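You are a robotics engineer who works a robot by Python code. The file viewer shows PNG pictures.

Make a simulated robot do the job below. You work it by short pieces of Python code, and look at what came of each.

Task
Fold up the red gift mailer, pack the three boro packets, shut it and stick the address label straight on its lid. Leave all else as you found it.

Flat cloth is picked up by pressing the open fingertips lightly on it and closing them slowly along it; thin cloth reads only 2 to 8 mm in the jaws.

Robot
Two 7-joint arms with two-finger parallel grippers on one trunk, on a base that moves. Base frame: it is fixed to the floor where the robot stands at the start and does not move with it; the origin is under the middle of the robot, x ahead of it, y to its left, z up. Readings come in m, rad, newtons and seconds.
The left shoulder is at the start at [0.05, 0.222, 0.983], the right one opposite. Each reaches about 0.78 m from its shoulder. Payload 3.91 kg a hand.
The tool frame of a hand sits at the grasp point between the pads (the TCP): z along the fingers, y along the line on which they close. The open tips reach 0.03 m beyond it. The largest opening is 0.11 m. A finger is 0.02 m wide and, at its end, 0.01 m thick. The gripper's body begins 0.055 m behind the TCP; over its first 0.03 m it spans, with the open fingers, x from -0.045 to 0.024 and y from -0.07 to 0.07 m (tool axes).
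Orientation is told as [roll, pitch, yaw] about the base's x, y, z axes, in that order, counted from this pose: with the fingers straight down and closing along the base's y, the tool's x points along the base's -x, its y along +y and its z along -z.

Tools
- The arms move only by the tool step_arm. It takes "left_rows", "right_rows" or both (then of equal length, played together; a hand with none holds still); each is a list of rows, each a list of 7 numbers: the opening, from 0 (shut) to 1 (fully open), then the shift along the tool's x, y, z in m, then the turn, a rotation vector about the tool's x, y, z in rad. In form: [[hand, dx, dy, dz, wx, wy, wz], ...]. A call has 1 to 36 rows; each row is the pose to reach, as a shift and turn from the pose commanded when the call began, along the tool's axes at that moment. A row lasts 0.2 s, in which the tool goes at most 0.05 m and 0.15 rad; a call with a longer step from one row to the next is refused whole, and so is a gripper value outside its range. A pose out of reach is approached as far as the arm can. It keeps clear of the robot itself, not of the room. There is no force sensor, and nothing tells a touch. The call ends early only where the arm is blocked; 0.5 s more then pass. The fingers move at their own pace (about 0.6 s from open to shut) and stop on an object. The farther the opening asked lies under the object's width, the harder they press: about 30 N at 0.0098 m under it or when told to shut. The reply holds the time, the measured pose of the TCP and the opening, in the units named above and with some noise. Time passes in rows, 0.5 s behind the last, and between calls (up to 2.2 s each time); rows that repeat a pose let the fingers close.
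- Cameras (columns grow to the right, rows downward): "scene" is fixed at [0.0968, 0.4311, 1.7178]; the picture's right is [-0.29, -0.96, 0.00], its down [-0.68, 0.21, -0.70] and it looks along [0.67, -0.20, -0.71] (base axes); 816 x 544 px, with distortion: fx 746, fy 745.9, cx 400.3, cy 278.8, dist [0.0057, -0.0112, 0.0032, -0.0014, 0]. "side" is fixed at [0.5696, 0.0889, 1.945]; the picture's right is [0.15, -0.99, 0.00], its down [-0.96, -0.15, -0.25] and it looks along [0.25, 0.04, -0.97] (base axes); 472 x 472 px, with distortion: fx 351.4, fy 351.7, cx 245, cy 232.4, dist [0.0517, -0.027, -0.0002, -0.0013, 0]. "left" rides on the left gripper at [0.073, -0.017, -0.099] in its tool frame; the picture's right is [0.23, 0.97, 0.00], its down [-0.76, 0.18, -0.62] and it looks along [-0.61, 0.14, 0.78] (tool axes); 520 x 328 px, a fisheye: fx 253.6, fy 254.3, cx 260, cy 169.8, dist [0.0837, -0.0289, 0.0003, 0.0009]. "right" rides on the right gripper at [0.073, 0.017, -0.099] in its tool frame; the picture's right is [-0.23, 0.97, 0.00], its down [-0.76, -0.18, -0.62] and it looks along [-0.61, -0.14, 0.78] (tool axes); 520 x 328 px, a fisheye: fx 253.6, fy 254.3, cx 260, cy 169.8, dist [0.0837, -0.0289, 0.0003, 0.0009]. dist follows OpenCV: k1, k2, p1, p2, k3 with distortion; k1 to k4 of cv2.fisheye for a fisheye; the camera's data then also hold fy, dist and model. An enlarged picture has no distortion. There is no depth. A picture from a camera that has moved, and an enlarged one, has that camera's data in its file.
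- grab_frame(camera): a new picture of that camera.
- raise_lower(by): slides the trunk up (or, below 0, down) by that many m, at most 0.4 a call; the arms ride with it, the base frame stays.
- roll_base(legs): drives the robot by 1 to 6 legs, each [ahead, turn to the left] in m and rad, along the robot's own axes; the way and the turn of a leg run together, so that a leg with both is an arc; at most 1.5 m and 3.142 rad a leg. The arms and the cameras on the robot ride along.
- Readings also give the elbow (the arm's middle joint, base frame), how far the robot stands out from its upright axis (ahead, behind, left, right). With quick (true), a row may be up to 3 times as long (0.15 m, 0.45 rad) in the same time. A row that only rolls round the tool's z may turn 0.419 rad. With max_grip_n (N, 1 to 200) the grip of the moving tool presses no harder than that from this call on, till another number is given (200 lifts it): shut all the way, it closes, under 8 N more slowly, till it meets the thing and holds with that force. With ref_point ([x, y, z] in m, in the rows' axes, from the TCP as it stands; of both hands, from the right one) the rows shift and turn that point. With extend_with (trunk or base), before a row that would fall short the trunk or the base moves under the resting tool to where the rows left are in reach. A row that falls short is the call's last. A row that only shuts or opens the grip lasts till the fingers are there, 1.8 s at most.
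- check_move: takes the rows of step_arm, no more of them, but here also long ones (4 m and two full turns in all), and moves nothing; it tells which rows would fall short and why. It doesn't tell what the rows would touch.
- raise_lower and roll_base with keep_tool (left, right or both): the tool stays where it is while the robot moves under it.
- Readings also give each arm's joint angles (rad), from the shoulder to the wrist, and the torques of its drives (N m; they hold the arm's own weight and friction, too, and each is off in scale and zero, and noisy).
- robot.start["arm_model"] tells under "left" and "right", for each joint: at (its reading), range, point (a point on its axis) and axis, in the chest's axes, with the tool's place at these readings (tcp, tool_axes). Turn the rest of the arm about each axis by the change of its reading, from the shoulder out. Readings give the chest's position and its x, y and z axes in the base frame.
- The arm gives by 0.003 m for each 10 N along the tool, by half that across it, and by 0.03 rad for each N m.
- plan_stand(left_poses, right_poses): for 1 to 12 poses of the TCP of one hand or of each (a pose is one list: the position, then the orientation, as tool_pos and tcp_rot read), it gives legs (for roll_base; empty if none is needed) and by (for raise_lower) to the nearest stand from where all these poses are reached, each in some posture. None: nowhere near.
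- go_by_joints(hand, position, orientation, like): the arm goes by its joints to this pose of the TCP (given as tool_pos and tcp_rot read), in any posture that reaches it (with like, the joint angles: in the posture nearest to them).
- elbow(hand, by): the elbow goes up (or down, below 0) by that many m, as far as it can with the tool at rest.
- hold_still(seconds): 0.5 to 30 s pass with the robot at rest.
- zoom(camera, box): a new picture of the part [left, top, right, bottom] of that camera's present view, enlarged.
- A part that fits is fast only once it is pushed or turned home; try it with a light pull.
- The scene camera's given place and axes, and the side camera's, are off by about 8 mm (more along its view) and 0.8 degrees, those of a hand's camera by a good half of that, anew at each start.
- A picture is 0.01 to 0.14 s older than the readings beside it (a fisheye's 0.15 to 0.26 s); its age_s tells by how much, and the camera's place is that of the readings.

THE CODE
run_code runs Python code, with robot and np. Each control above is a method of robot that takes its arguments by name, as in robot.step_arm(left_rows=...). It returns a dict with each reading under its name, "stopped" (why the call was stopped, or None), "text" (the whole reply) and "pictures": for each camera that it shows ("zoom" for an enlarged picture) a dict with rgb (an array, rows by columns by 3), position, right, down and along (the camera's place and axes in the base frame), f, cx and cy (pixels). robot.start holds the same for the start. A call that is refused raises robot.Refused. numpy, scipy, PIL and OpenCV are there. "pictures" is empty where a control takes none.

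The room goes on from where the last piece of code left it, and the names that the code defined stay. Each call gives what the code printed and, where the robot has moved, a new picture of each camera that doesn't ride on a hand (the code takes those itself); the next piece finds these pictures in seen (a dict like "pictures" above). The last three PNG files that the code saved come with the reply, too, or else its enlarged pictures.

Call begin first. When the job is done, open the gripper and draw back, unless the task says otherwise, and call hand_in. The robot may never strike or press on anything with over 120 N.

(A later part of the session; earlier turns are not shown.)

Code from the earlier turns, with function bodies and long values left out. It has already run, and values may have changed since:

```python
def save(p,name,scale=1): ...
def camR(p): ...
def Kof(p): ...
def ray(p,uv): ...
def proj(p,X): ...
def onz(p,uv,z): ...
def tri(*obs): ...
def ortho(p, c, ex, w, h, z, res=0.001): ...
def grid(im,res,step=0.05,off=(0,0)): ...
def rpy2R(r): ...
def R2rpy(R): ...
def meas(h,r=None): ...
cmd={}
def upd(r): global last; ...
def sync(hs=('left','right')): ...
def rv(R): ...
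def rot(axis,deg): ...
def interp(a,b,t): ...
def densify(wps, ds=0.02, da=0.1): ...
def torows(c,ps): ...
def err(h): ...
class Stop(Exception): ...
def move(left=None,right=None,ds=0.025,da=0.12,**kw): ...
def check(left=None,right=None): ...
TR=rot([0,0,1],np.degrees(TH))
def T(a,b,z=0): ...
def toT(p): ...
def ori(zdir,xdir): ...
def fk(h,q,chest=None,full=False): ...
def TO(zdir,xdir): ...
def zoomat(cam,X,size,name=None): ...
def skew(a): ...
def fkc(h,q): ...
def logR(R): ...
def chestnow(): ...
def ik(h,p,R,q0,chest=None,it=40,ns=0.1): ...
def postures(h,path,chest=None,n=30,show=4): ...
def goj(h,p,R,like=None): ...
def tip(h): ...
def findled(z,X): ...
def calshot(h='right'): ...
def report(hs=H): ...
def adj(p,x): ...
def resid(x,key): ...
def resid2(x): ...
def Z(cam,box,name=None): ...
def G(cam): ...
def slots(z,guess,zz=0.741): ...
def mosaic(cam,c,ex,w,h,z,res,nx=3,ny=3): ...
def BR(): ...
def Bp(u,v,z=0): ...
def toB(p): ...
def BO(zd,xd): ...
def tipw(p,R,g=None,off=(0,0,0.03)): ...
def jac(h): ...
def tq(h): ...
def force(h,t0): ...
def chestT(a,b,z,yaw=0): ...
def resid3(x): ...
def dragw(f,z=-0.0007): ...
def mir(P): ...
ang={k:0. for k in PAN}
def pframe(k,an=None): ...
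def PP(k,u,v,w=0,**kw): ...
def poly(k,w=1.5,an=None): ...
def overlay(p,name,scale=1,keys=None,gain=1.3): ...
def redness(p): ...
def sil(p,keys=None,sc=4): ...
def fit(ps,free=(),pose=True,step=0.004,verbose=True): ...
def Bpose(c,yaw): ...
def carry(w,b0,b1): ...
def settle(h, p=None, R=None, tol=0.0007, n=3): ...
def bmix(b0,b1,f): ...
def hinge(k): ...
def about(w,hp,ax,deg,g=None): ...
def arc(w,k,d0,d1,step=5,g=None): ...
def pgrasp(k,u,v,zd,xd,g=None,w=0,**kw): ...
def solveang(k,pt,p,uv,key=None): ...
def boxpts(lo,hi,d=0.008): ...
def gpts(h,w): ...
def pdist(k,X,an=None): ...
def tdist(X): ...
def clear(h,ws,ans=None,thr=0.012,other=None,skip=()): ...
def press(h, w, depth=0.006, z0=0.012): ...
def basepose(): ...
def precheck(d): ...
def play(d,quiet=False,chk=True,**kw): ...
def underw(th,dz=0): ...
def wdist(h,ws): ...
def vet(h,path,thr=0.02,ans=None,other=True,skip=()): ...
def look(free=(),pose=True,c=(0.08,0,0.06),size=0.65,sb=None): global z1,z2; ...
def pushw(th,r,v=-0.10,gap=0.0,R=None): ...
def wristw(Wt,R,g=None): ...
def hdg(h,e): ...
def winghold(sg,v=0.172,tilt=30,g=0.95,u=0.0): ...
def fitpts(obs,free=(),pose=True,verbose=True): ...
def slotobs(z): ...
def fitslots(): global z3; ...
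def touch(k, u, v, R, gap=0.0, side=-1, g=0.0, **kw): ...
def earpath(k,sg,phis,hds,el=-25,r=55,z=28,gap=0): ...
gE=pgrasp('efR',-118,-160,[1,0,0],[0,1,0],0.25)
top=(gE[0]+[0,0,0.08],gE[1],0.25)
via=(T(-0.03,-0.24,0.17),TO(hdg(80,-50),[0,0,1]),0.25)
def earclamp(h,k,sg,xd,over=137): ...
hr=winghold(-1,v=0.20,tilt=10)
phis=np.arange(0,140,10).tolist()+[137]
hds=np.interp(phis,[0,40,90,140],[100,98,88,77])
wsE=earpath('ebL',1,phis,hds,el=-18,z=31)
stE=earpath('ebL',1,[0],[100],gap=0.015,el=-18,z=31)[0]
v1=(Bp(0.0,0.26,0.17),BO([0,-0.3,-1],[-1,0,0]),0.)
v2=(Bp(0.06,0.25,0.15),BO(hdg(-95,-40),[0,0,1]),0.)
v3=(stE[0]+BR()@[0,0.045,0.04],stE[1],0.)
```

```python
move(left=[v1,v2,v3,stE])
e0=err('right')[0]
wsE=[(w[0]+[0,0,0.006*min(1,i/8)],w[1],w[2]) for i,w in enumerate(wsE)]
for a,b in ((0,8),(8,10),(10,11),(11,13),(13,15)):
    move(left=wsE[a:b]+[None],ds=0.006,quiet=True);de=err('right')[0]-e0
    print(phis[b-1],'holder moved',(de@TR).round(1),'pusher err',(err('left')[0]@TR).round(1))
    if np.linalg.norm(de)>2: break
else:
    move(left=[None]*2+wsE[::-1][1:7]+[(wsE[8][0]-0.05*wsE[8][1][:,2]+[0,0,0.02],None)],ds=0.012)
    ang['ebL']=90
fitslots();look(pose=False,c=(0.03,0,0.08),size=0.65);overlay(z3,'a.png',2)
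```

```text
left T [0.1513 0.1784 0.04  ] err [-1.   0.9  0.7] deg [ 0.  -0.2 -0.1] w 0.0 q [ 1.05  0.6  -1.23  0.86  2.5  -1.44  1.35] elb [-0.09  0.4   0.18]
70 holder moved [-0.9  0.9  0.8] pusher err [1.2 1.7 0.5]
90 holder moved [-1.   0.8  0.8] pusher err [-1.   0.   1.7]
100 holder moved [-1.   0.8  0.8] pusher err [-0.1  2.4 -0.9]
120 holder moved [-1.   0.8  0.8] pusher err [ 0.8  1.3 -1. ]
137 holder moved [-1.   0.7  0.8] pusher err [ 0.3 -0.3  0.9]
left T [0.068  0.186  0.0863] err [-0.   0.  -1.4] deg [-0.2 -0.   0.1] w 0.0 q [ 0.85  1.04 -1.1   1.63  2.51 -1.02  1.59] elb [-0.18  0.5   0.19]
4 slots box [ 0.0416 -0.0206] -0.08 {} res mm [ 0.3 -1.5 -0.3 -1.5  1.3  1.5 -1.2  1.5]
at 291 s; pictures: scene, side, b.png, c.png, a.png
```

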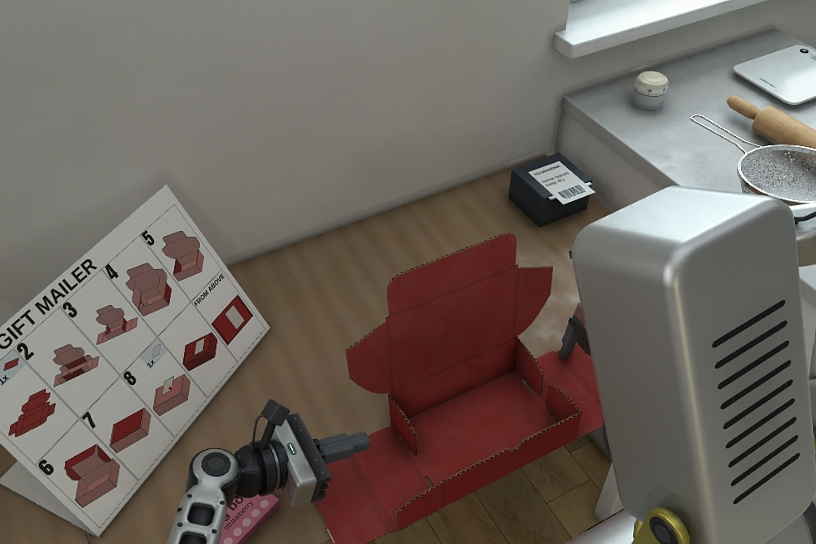

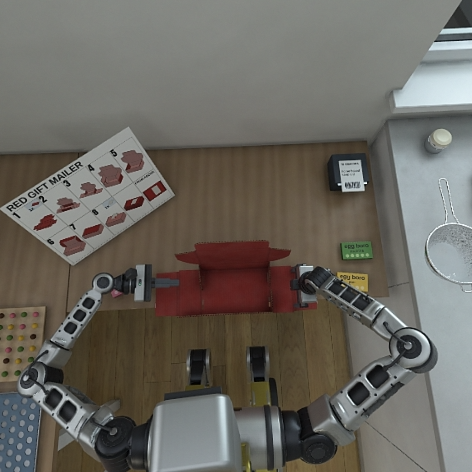

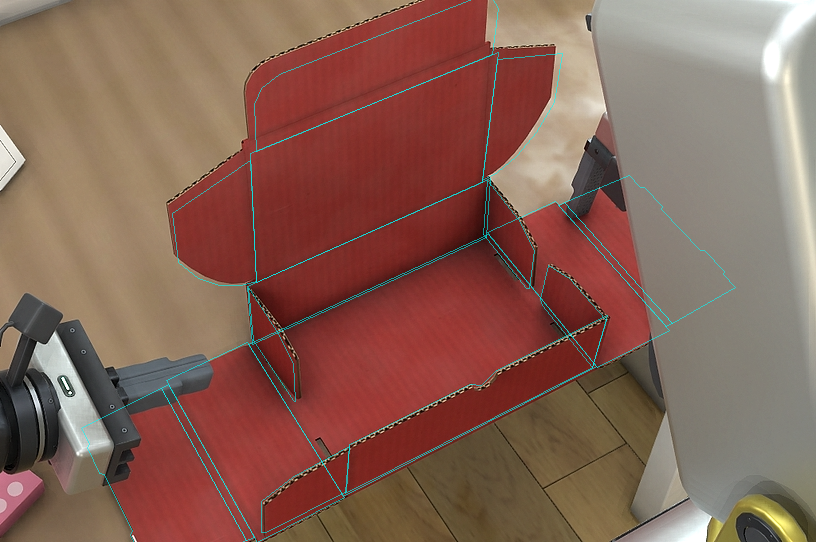

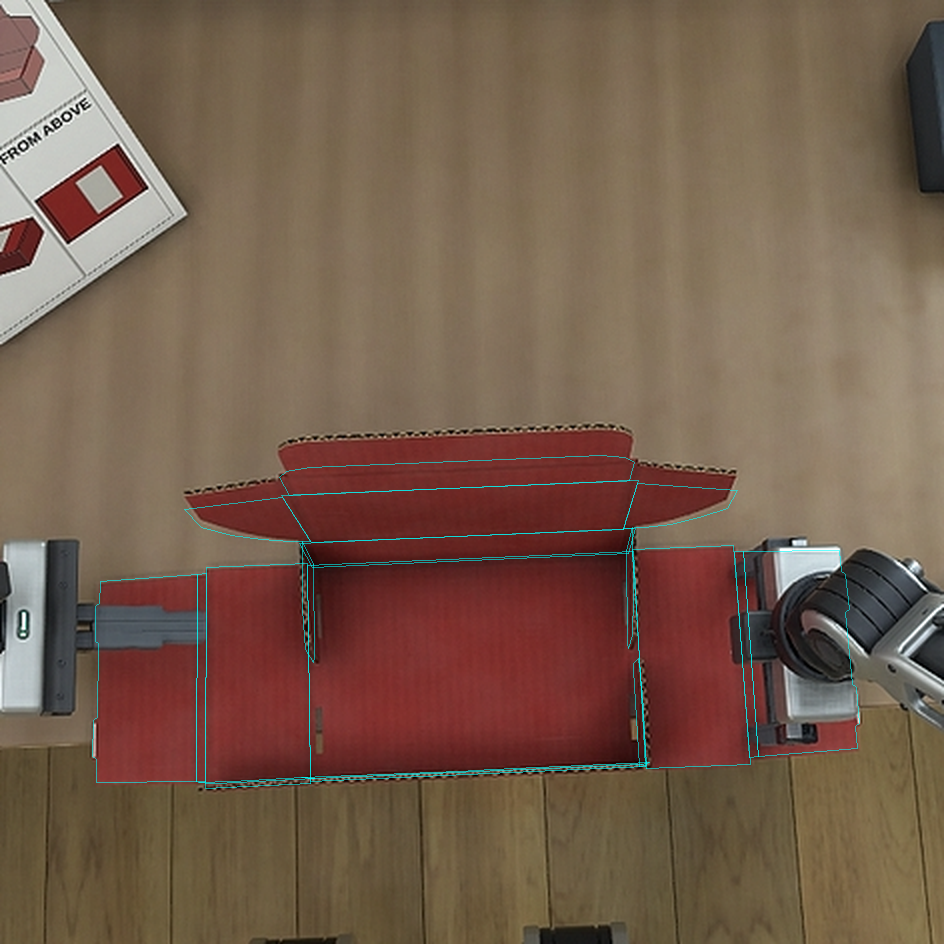

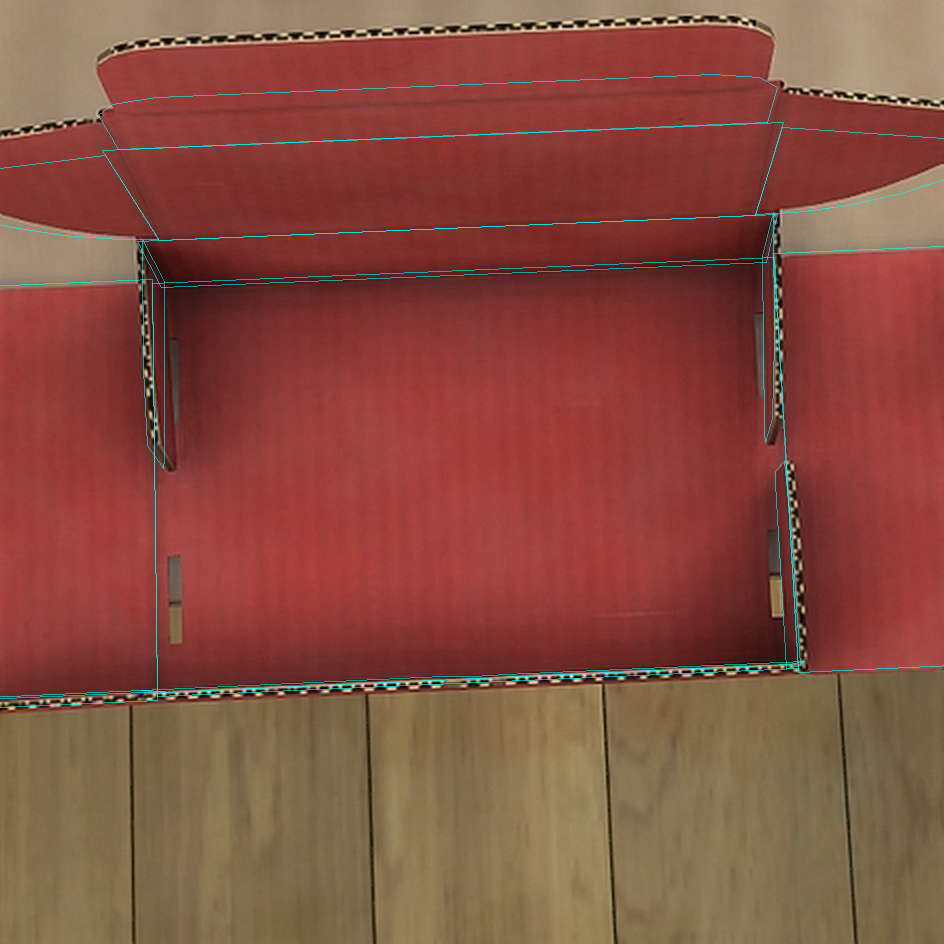

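```python
box={'c':np.array([0.0415,-0.0207]),'yaw':-0.07};ang.update(ebL=93,back=84,lid=0)
gE=pgrasp('efL',-118,160,[1,0,0],[0,1,0],0.25);top=(gE[0]+[0,0,0.08],gE[1],0.25)
wsE=arc(gE,'efL',0,138,12,g=0.025)
clear('left',wsE,[{'efL':a} for a in np.linspace(0,138,len(wsE)+1)[1:]],other=(*cmd['right'],0.95),thr=0.03,skip=('efL',))
v1=(Bp(0.02,0.25,0.16),BO(hdg(-90,-55),[0,0,1]),0.25);v2=(Bp(-0.04,0.22,0.17),BO([0,0,-1],[-1,0,0]),0.25)
if vet('left',[v1,v2,top,gE],skip=('efL',)):
    move(left=[v1,v2,top])
    earclamp('left','efL',1,[0,1,0])
    move(left=[(Bp(-0.04,0.24,0.17),BO([0,0,-1],[0,1,0]))])
    look(pose=False,c=(0.03,0,0.08),size=0.65);overlay(zoomat('side',Bp(0,0),0.36),'a.png',2)
```

```text
left fing+/front 10mm@11; cam/flL 22mm@8; fing-/front 23mm@11; cam/lid 24mm@8; fing+/ebL 28mm@6; fing-/ebL 28mm@8
wrist dist 0.301..0.417 32 | left clear
  reach ok
left T [-0.0351  0.1406  0.1524] err [ 0.3  1.2 -0.6] deg [-0.1 -0.2 -0.1] w 0.0279 q [ 1.49  0.68 -1.31  2.2   1.63 -1.77 -0.06] elb [-0.07  0.42  0.28]
[-0.0321 -0.1604 -0.1973]
left T [-0.0086  0.0613  0.0743] err [ 0.3 -0.6 -0.1] deg [-0.1 -0.1 -0. ] w 0.0025 q [ 1.49  0.41 -1.59  1.99  1.42 -1.55 -2.38] elb [-0.04  0.35  0.27]
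left T [0.01   0.0952 0.1441] err [0.8 0.6 1.1] deg [ 0.   0.2 -0.1] w 0.0275 q [ 1.55  0.5  -1.43  1.94  1.6  -1.7  -1.7 ] elb [-0.05  0.38  0.29]
left T [0.0037 0.2195 0.1708] err [2.  0.1 0.8] deg [-0.2 -0.3  0.2] w 0.0275 q [ 1.6   0.93 -1.39  2.1   1.69 -1.74 -0.38] elb [-0.12  0.48  0.31]
at 317 s; pictures: scene, side, b.png, c.png, a.png
```

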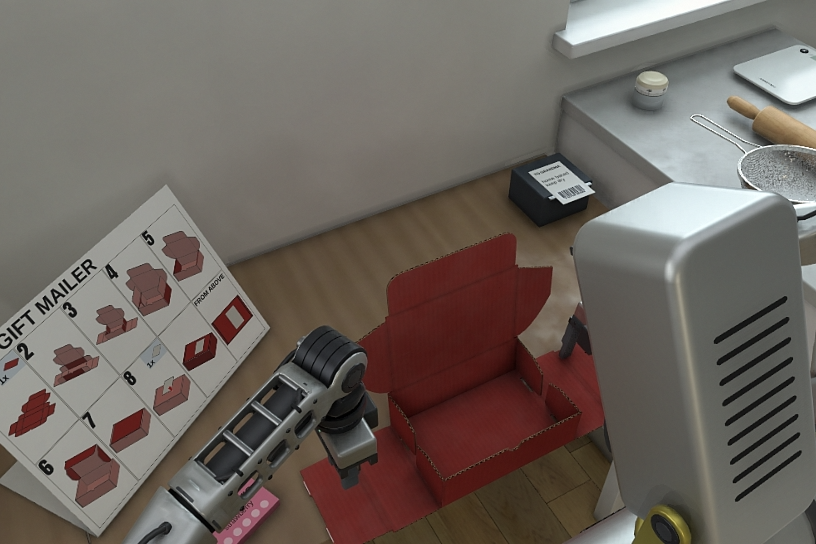

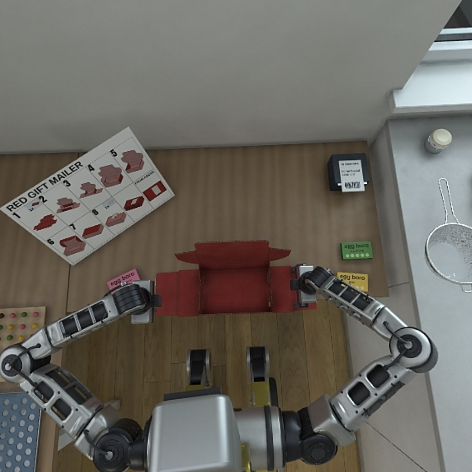

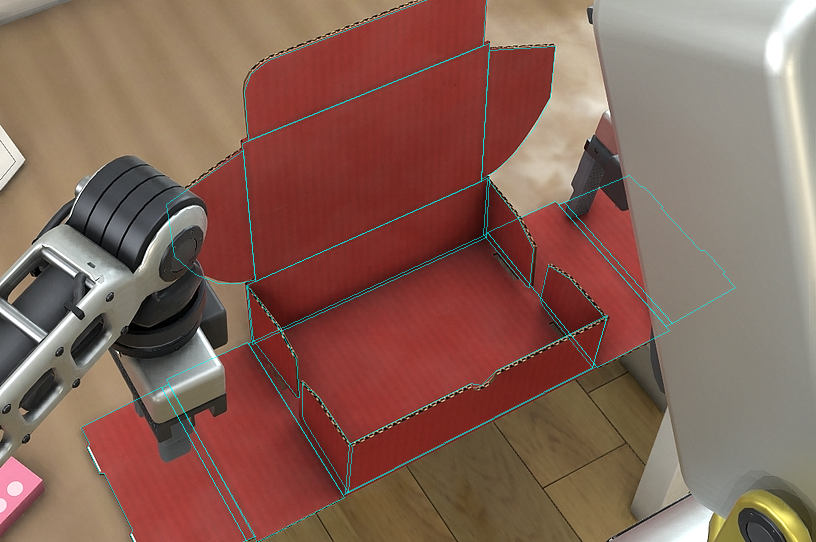

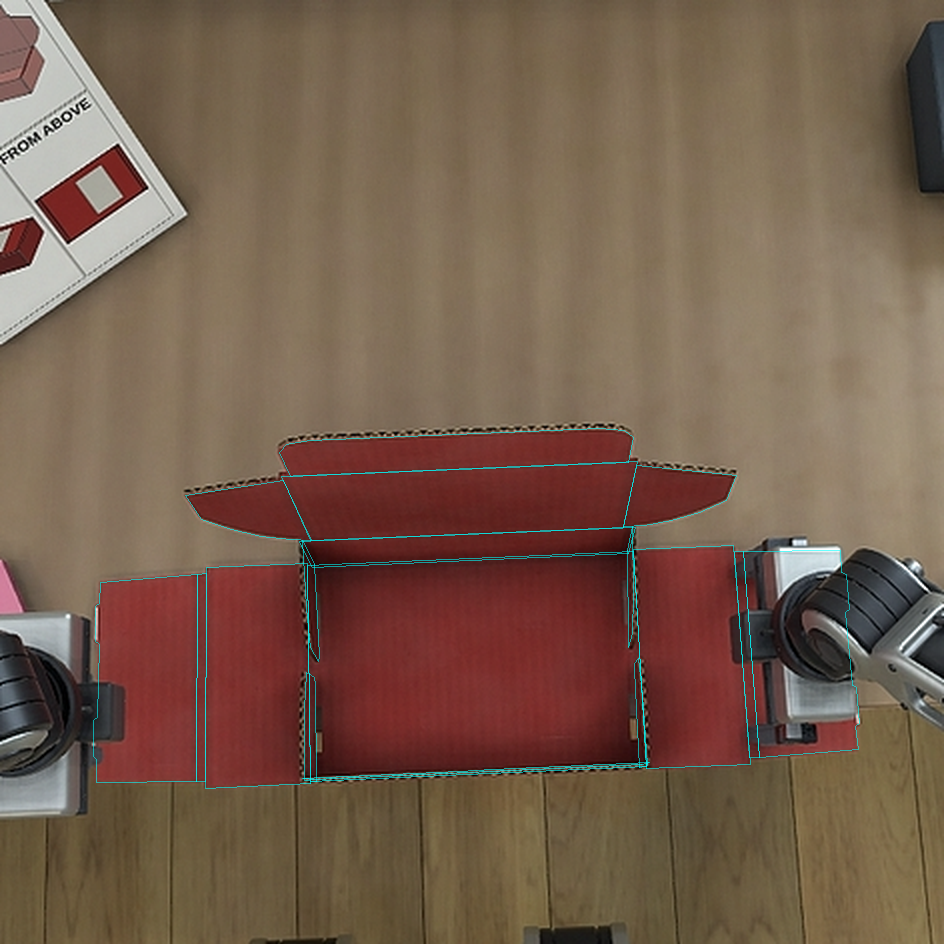

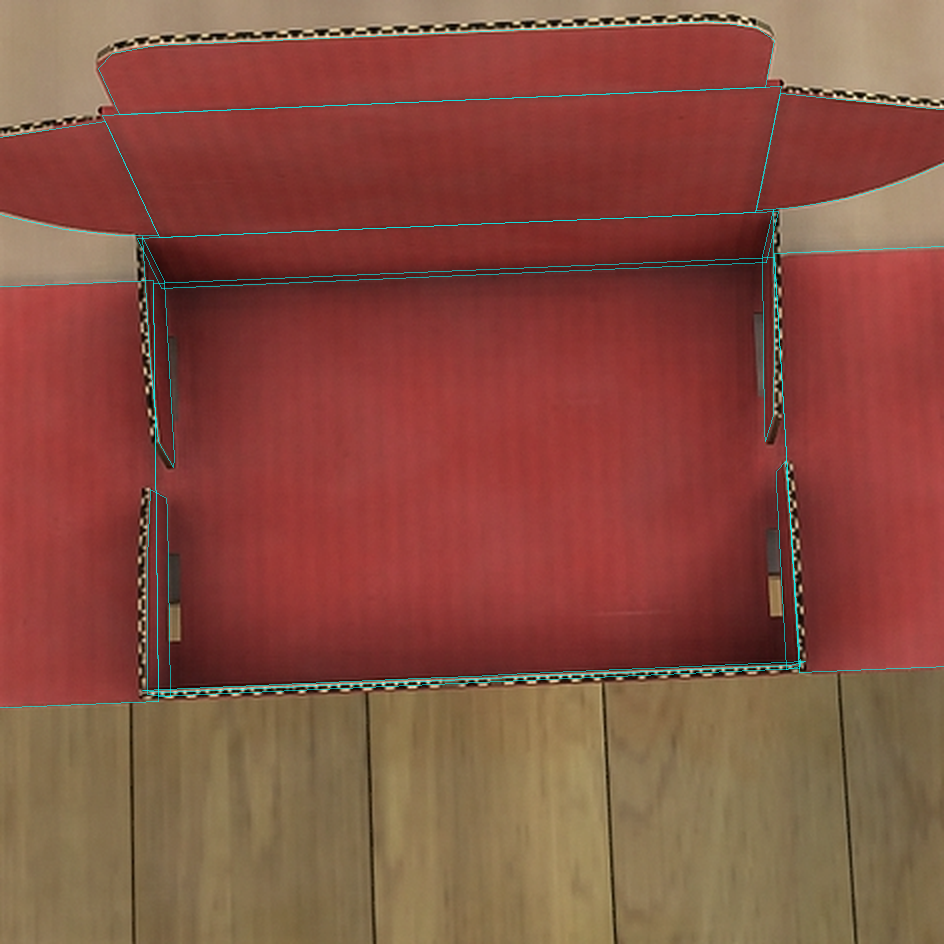

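```python
move(right=[(cmd['right'][0]+[0,0,0.012],None)],ds=0.004,quiet=True)
move(right=[(cmd['right'][0]+[0,0,0.11],None)],quiet=True)
r=upd(robot.roll_base(legs=[[-0.11,0]]));sync();print(basepose())
def wing(s,th,phi): return {'out'+s:th,'sp'+s:phi/2,'in'+s:phi/2}
def wclamp(s,th,phi,g=0.,xs=1):
    sg=1 if s=='L' else -1
    return pgrasp('in'+s,-52,sg*243,[1,0,0],[0,sg*xs,0],g,**wing(s,th,phi))
seq=[(0,p_) for p_ in range(0,166,15)]+[(0,p_) for p_ in range(150,84,-13)]+[(t,85) for t in range(10,81,10)]
ws=[wclamp('L',*s_,g=0.025) for s_ in seq]
clear('left',ws,[wing('L',*s_) for s_ in seq],thr=0.016,skip=('inL',))
g0=wclamp('L',0,0,0.25);pre=(g0[0]-0.045*g0[1][:,2],g0[1],0.25);top=(pre[0]+[0,0,0.13],g0[1],0.25)
ps=postures('left',[top,pre]+ws,show=5)
```

```text
(np.float64(-0.47645761420447746), np.float64(0.026027896760198177), -0.0010000000000000009)
left fing+/front 2mm@25; fing+/outL 3mm@11; fing+/efL 7mm@23; fing-/table 10mm@0; fing+/table 11mm@0; fing-/front 14mm@25; fing-/outL 15mm@11
left margin 0.04 q0 [ 1.    1.07 -1.85  2.47 -0.81 -1.54  0.22] q1 [ 0.76  0.42 -1.57  2.03 -0.81 -1.59 -2.91] elbowT [-0.3   0.5   0.21] minz 0.09 CUR
left margin 0.04 q0 [-0.35  0.45 -0.33  2.47  2.38  0.7   2.52] q1 [ 0.17  0.25 -0.97  2.03  2.04  1.09 -0.12] elbowT [-0.5   0.37  0.04] minz 0.01 
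left margin 0.04 q0 [-0.01  0.9  -0.76  2.47 -0.89 -1.1  -0.17] q1 [ 0.69  0.42 -1.5   2.03 -0.85 -1.55 -2.95] elbowT [-0.42  0.47  0.1 ] minz 0.07 
left margin 0.01 q0 [-0.36  0.43 -0.31  2.47 -0.74 -0.68 -0.66] q1 [ 0.62  0.42 -1.43  2.03 -0.88 -1.5  -2.99] elbowT [-0.51  0.37  0.04] minz 0.02 
left margin 0.01 q0 [-0.43  0.17 -0.19  2.47 -0.5  -0.52 -1.05] q1 [ 0.61  0.42 -1.42  2.03 -0.89 -1.49 -3.  ] elbowT [-0.53  0.29  0.02] minz 0.01
at 321 s; pictures: scene, side
```

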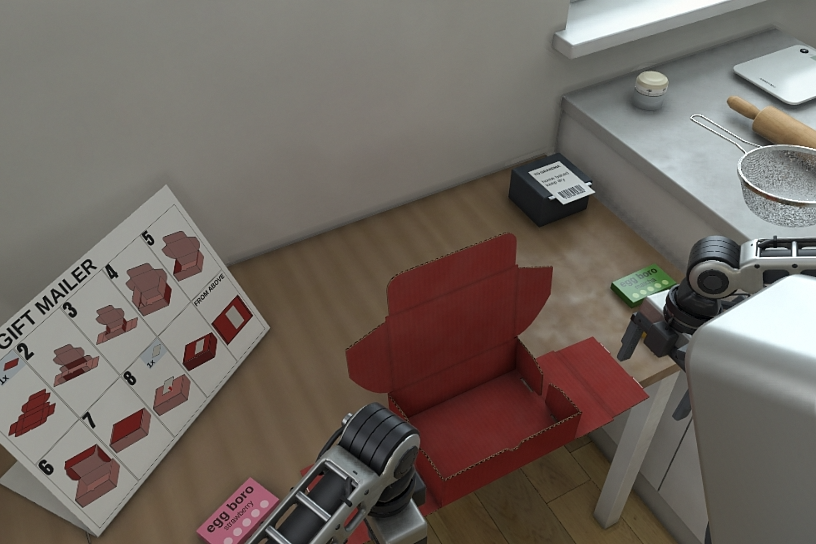

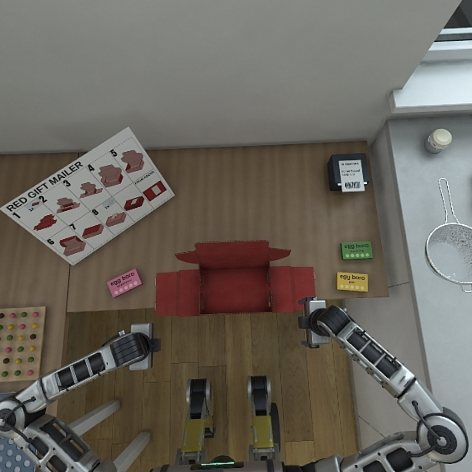

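```python
seq=[(0,p_) for p_ in range(0,166,15)]+[(0,p_) for p_ in range(150,89,-15)]+[(t,90-t*8/75) for t in range(15,76,15)]
for ch in (chestT(-0.54,0.026,0.296),chestT(-0.54,0.026,0.36)):
  for xs in (1,-1):
    ws=[wclamp('L',*s_,g=0.025,xs=xs) for s_ in seq];g0=ws[0];pre=(g0[0]-0.045*g0[1][:,2],g0[1],0.25);top=(pre[0]+[0,0,0.08],g0[1],0.25)
    print(xs);postures('left',[top,pre]+ws,chest=ch,show=3)
clear('left',ws,[wing('L',*s_) for s_ in seq],thr=0.016,skip=('inL',))
```

```text
1
left margin 0.33 q0 [ 1.3   0.89 -2.16  2.19 -0.69 -1.54  0.5 ] q1 [ 0.93  0.44 -1.59  1.91 -0.65 -1.49 -2.66] elbowT [-0.3   0.47  0.23] minz 0.11 
left margin 0.33 q0 [ 0.94  0.97 -1.74  2.19 -0.79 -1.38  0.33] q1 [ 0.92  0.44 -1.58  1.91 -0.66 -1.49 -2.67] elbowT [-0.34  0.48  0.18] minz 0.11 CUR
left margin 0.31 q0 [ 0.51  0.96 -1.25  2.19 -0.86 -1.19  0.15] q1 [ 0.89  0.44 -1.55  1.91 -0.67 -1.47 -2.69] elbowT [-0.39  0.48  0.14] minz 0.10 
-1
left margin 0.33 q0 [-0.26  0.11 -0.16  2.19 -0.49 -0.39  2.1 ] q1 [ 0.37  0.28 -0.97  1.91 -0.93 -1.09  0.07] elbowT [-0.55  0.28  0.  ] minz -0.00 
left margin 0.19 q0 [ 0.71  0.98 -1.48  2.19  2.31  1.28  0.23] q1 [ 0.72  0.42 -1.36  1.91  2.38  1.37 -2.81] elbowT [-0.37  0.48  0.16] minz 0.07 CUR
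left margin 0.00 q0 [ 0.03  0.73 -0.68  2.19 -0.91 -0.89  3.  ] q1 [ 0.42  0.31 -1.02  1.91 -0.91 -1.13  0.1 ] elbowT [-0.47  0.44  0.07] minz -0.00 
1
left margin 0.40 q0 [ 0.8   0.89 -1.74  1.99 -0.93 -1.36  0.45] q1 [ 0.71  0.4  -1.49  1.73 -0.85 -1.35 -2.61] elbowT [-0.35  0.47  0.22] minz 0.14 CUR
left margin 0.38 q0 [ 0.48  0.89 -1.35  1.99 -1.02 -1.19  0.32] q1 [ 0.69  0.4  -1.46  1.73 -0.87 -1.34 -2.62] elbowT [-0.39  0.47  0.18] minz 0.14 
left margin 0.29 q0 [-0.1   0.59 -0.59  1.99 -1.18 -0.71  0.03] q1 [ 0.55  0.38 -1.3   1.73 -0.95 -1.23 -2.71] elbowT [-0.5   0.4   0.11] minz 0.09 
-1
left margin 0.27 q0 [ 0.59  0.9  -1.49  1.99  2.15  1.25  0.37] q1 [ 0.51  0.37 -1.24  1.73  2.16  1.19 -2.73] elbowT [-0.38  0.47  0.19] minz 0.11 CUR
left margin 0.05 q0 [-0.28  0.19 -0.23  1.99  2.01  0.3  -0.33] q1 [ 0.21  0.2  -0.87  1.73  1.98  0.9  -2.92] elbowT [-0.55  0.3   0.07] minz 0.06 
left margin 0.01 q0 [-0.32 -0.05 -0.05  1.99  2.86  0.11 -1.35] q1 [ 0.21  0.2  -0.87  1.73  1.98  0.9  -2.92] elbowT [-0.56  0.23  0.07] minz 0.06 
left fing-/outL 3mm@11; fing-/front 4mm@21; fing-/efL 8mm@20; fing+/table 10mm@0; fing-/table 11mm@0; fing+/outL 15mm@11
at 321 s; pictures: none, as the robot has not moved
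```

```python
r=upd(robot.roll_base(legs=[[-0.06,0]]));r=upd(robot.raise_lower(by=0.04));sync();print(basepose(),toT(chestnow()[0]));report()
hr=tipw(Bp(0.003,-0.045,0.003),BO([0,0,-1],[0,-1,0]),0.5)
path=[(Bp(-0.03,-0.15,0.17),hr[1],0.5),(hr[0]+[0,0,0.11],hr[1],0.5),(hr[0]+[0,0,0.012],hr[1],0.5)]
if vet('right',path,thr=0.015):
    move(right=path,quiet=True);press('right',hr,0.005)
g0=wclamp('L',0,0,0.25);pre=(g0[0]-0.04*g0[1][:,2],g0[1],0.25);top=(pre[0]+[0,0,0.08],g0[1],0.25)
vet('left',[top,pre,g0])
```

```text
(np.float64(-0.5365134891636075), np.float64(0.027432134237736702), -0.0010000000000000009) [-0.5385  0.0259  0.3395]
left T [-0.1679  0.219   0.2098] err [0. 0. 0.] deg [0. 0. 0.] w 0.0275 q [ 1.6   0.92 -1.39  2.1   1.69 -1.74 -0.39] elb [-0.29  0.47  0.35]
right T [-0.1305 -0.2273  0.1898] err [0. 0. 0.] deg [0. 0. 0.] w 0.1047 q [-0.76  2.21  0.66  1.93  2.08 -1.12 -0.9 ] elb [-0.35 -0.43  0.46]
wrist dist 0.384..0.559 16 | right fing+/base 12mm@15; fing-/base 12mm@15
   precheck (16 rows): right hand would fall short: row 6, 7, 8, 9, 10, 11, 12, 13, 14, 15, 16 (row 6: joint 1, 2 at its end (1 is at the shoulder); short by 0.01 m and 0.017 rad; another posture of the arm reaches the last pose; with extend_with the robot looks for a place from which the rows are in reach)
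wrist dist 0.238..0.426 17 | left fing-/table 10mm@16; fing-/inL 12mm@16; fing+/inL 12mm@16; fing+/table 18mm@16
  reach ok
at 324 s; pictures: scene, side
```

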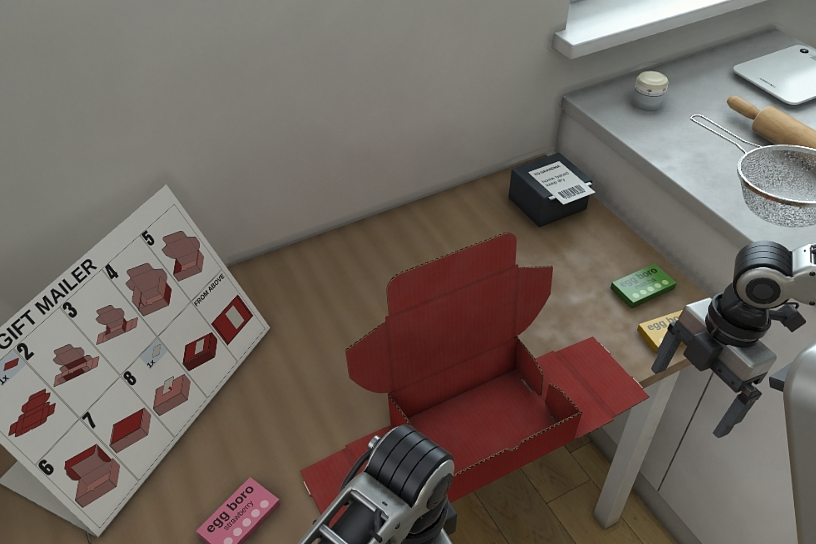

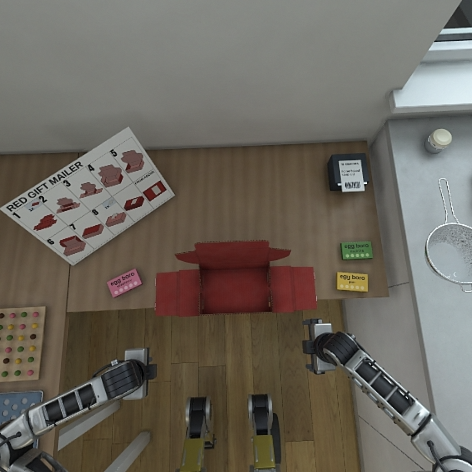

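```python
goj('right',T(-0.10,-0.20,0.21),hr[1],[1.6,0.8,-1.4,1.8,1.7,-1.7,-0.4])
if vet('right',path,thr=0.015):
    move(right=path,quiet=True);press('right',hr,0.005)
    move(left=[top]);move(left=[pre])
    look(pose=False,c=(-0.02,0.1,0.05),size=0.65)
```

```text
right T [-0.1001 -0.2004  0.2097] err [-0.1 -0.4 -0.3] deg [ 0.2  0.1 -0.1] w 0.1047 q [ 1.55  0.89 -1.36  1.81  1.61 -1.76 -0.65] elb [-0.29 -0.41  0.34]
wrist dist 0.414..0.560 14 | right fing+/base 12mm@13; fing-/base 12mm@13
  reach ok
right press F [-3.4 -2.2 13.4] tip [ 0.0052 -0.0475  0.0025]
right T [ 0.0467 -0.0682  0.0325] err [ 0.7 -0.2  4.2] deg [-0.1  0.  -0.3] w 0.0542 q [ 1.31  0.11 -1.46  0.7   1.34 -1.43 -0.98] elb [-0.2  -0.21  0.27]
left T [-0.0784  0.2226  0.0829] err [1.8 0.1 1.4] deg [ 0.1 -0.2  0. ] w 0.0275 q [ 0.91  0.9  -1.83  2.03 -0.87 -1.39  0.45] elb [-0.33  0.47  0.22]
left T [-0.0775  0.2225  0.0049] err [2.7 0.1 3.4] deg [ 0.1 -0.4  0.1] w 0.0275 q [ 0.79  0.77 -1.87  1.74 -0.98 -1.39  0.63] elb [-0.33  0.44  0.18]
at 339 s; pictures: scene, side, b.png, c.png
```

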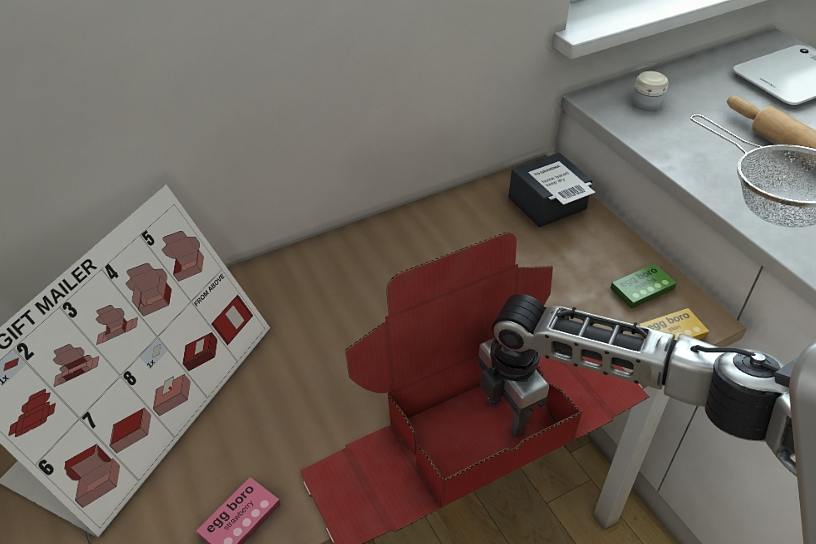

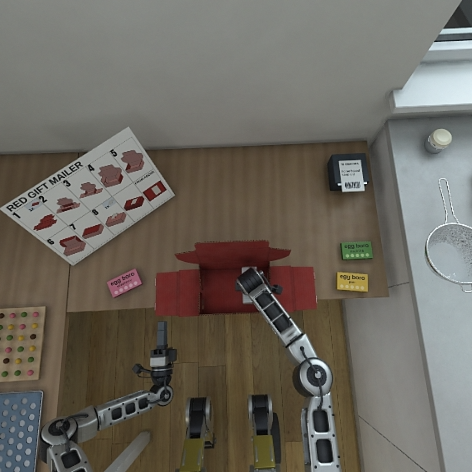

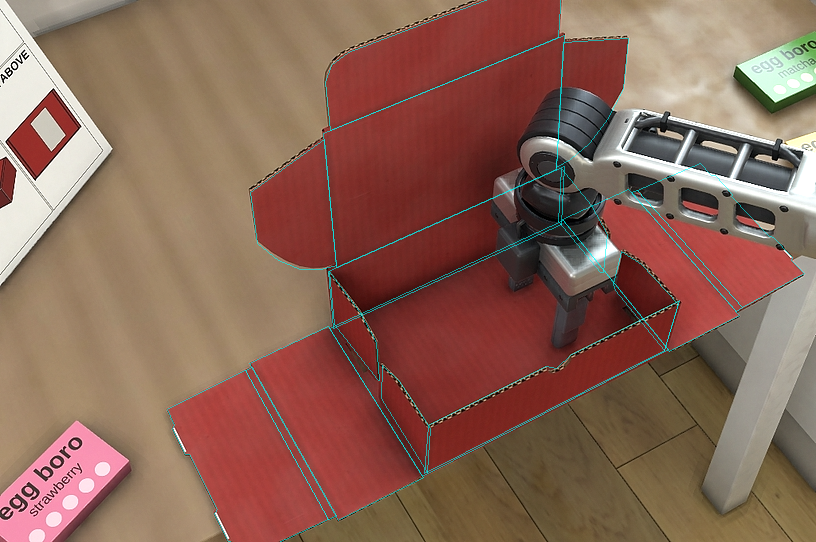

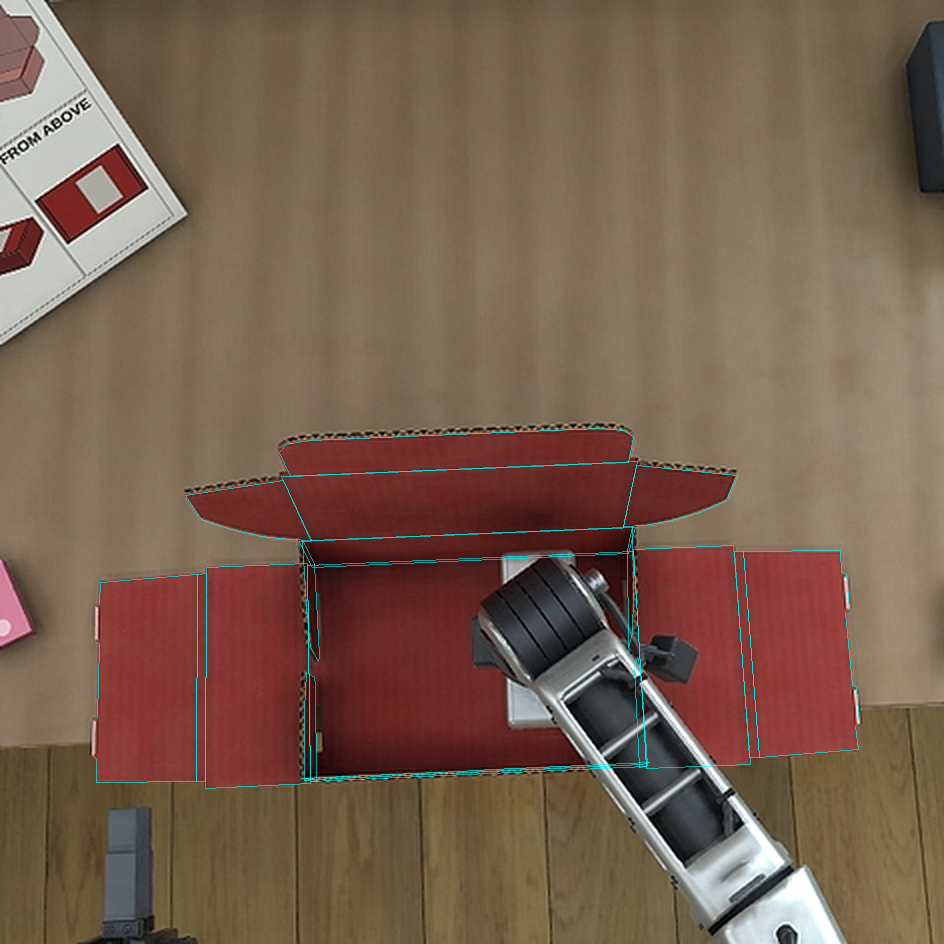

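```python
sync(['left'])
move(left=[g0],ds=0.012,quiet=True);print(settle('left',g0[0]));sync(['left'])
move(left=[(None,None,0.)]*4,max_grip_n=15)
move(left=[wclamp('L',0,p_) for p_ in range(0,91,6)],da=0.11);ang.update(wing('L',0,90));report(['right'])
overlay(zoomat('scene',Bp(0,0.17,0.03),0.33),'a.png')
move(left=[wclamp('L',0,p_) for p_ in list(range(96,163,6))+[165]*4],da=0.11);ang.update(wing('L',0,165));report(['right'])
look(pose=False,c=(0,0.17,0.03),size=0.33)
```

```text
[ 1.0312 -0.9077 -1.1   ]
left T [-0.0391  0.2213  0.0005] err [ 0.1 -0.2  0.1] deg [ 0.2 -0.1  0.1] w 0.0022 q [ 0.84  0.71 -1.85  1.63 -0.92 -1.31  0.66] elb [-0.31  0.43  0.18]
left T [-0.04    0.1775  0.0526] err [0.3 1.7 1.8] deg [0.2 0.  0.2] w 0.0021 q [ 1.13  0.61 -2.1   1.79 -0.68 -1.51 -0.96] elb [-0.26  0.4   0.23]
right T [ 0.0468 -0.0646  0.0324] err [0.8 3.3 4.1] deg [-0.1  0.1  0.2] w 0.0546 q [ 1.31  0.11 -1.46  0.69  1.34 -1.42 -0.98] elb [-0.2  -0.21  0.27]
left T [-0.0399  0.133   0.021 ] err [0.4 4.  1.4] deg [ 0.4 -0.1  0.2] w 0.0021 q [ 1.11  0.4  -2.17  1.63 -0.6  -1.59 -2.21] elb [-0.24  0.35  0.21]
right T [ 0.0467 -0.0676  0.0313] err [0.7 0.4 3. ] deg [-0.1 -0.   0.2] w 0.0546 q [ 1.31  0.11 -1.46  0.69  1.34 -1.42 -0.99] elb [-0.2  -0.21  0.27]
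at 351 s; pictures: scene, side, a.png, b.png, c.png
```

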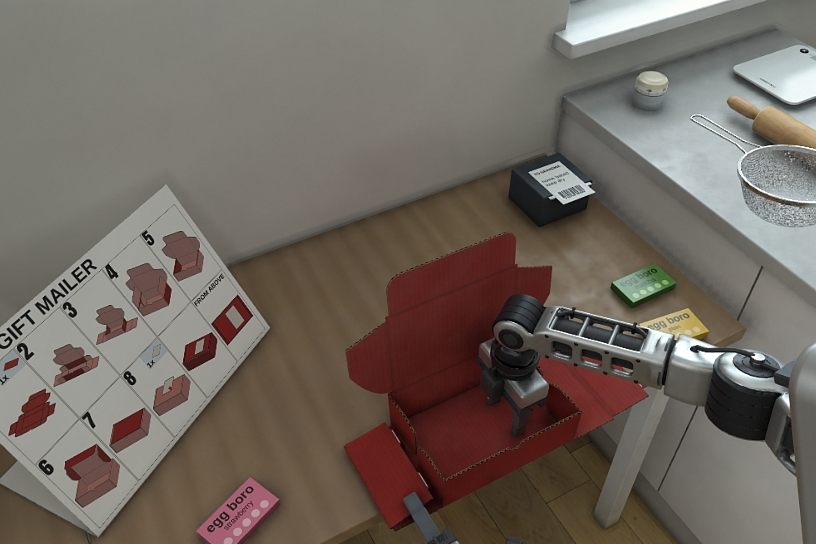

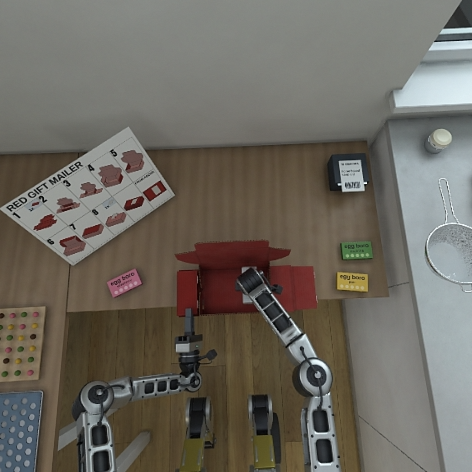

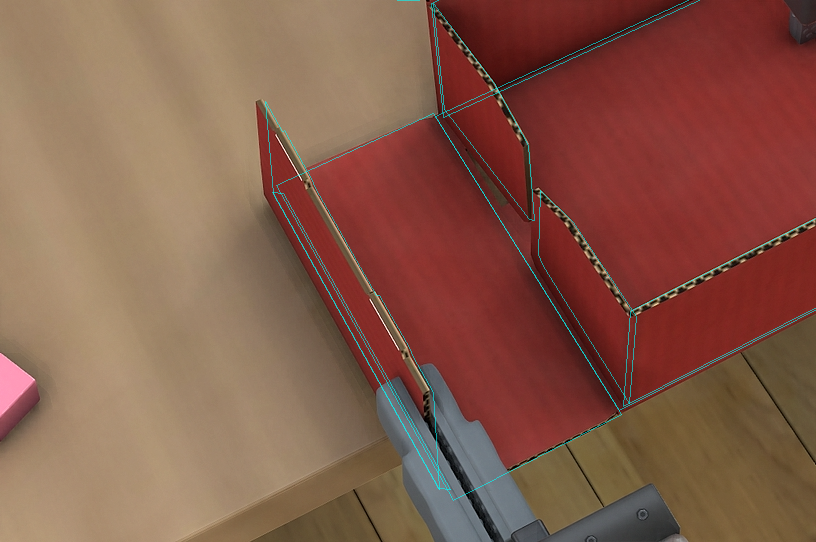

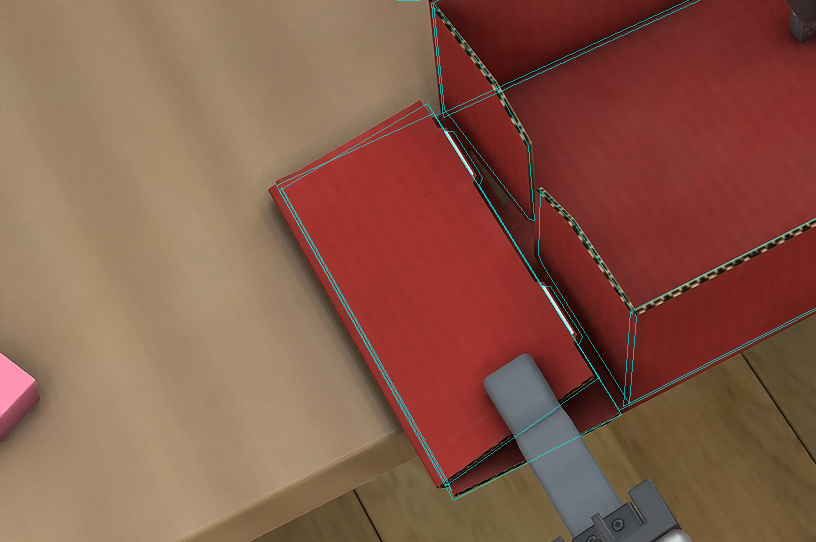

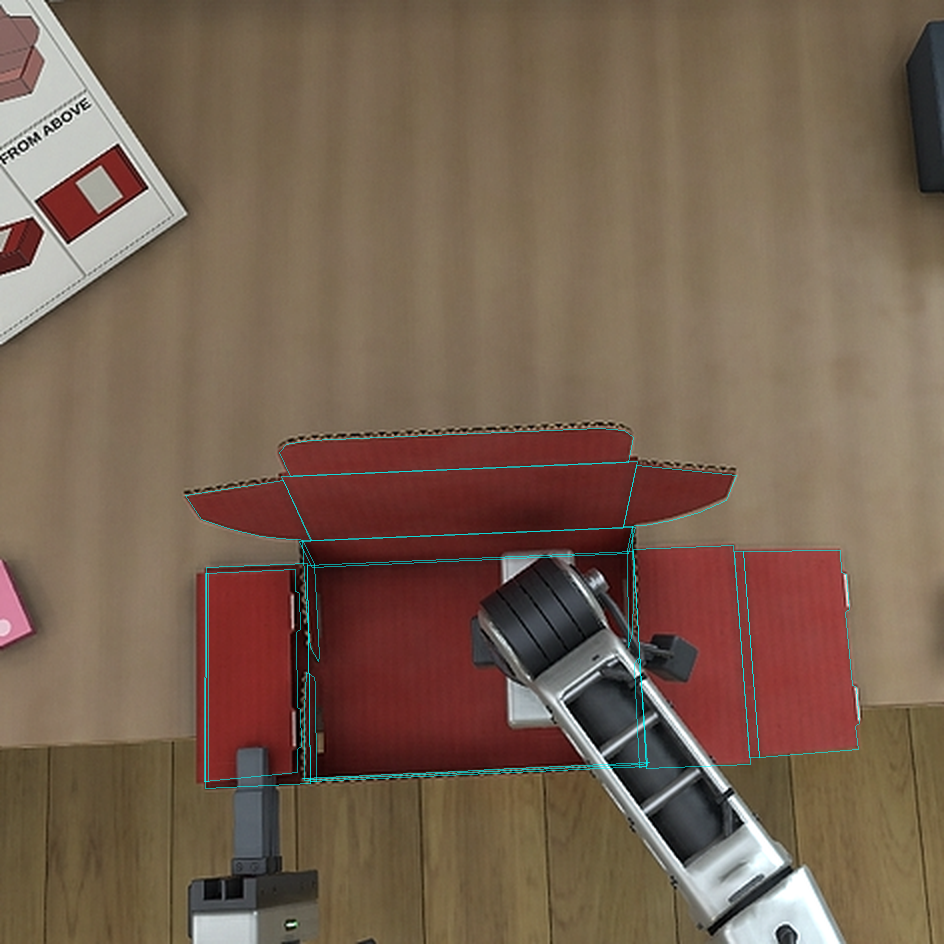

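```python
seq=[(0,p_) for p_ in range(159,89,-7)]
move(left=[wclamp('L',*s_) for s_ in seq],da=0.125);report(['right'])
seq=[(t,90-t*8/70) for t in range(0,71,5)]
clear('left',[wclamp('L',*s_,g=0.025) for s_ in seq[-3:]],[wing('L',*s_) for s_ in seq[-3:]],thr=0.02,skip=('inL',),other=(*cmd['right'],0.5))
move(left=[wclamp('L',*s_) for s_ in seq]+[None]*2,da=0.1);report(['right']);ang.update(wing('L',70,82))
overlay(zoomat('scene',Bp(0,0.13,0.05),0.35),'a.png')
move(left=[wclamp('L',t,82+(70-t)*0.5) for t in range(65,39,-5)],da=0.1,quiet=True)
move(left=[(None,None,g_) for g_ in (0.06,0.1,0.2,0.25,0.25)]+[(cmd['left'][0]-0.045*cmd['left'][1][:,2],None)]);ang.update(wing('L',40,98))
look(pose=False,c=(0,0.13,0.05),size=0.35);overlay(zoomat('side',Bp(0,0.1,0.04),0.3),'c.png',2)
```

```text
left T [-0.04    0.1706  0.0521] err [ 0.3 -0.4  1.3] deg [ 0.2 -0.1 -0.1] w 0.0021 q [ 0.98  0.65 -1.9   1.78 -0.78 -1.42 -1.18] elb [-0.29  0.41  0.2 ]
right T [ 0.0469 -0.0677  0.0313] err [0.9 0.3 3. ] deg [-0.1  0.   0.1] w 0.0546 q [ 1.31  0.11 -1.46  0.69  1.34 -1.42 -0.99] elb [-0.2  -0.21  0.27]
left fing+/front 5mm@2; fing+/efL 8mm@0; fing-/front 18mm@2
left T [-0.0412  0.0796  0.0996] err [-0.8 -1.5  1.9] deg [ 0.2 -0.2 -0. ] w 0.0021 q [ 1.2   0.36 -2.03  1.81 -0.5  -1.64 -2.2 ] elb [-0.23  0.34  0.23]
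right T [ 0.0466 -0.0671  0.0313] err [0.6 0.9 3. ] deg [-0.1 -0.   0.3] w 0.0546 q [ 1.31  0.11 -1.46  0.7   1.34 -1.42 -0.99] elb [-0.2  -0.21  0.27]
left T [-0.0871  0.1232  0.0884] err [-1.8  1.6  2.6] deg [-0.1 -0.  -0.2] w 0.0277 q [ 1.11  0.52 -2.06  1.98 -0.65 -1.71 -1.96] elb [-0.25  0.38  0.22]
at 361 s; pictures: scene, side, a.png, b.png, c.png
```

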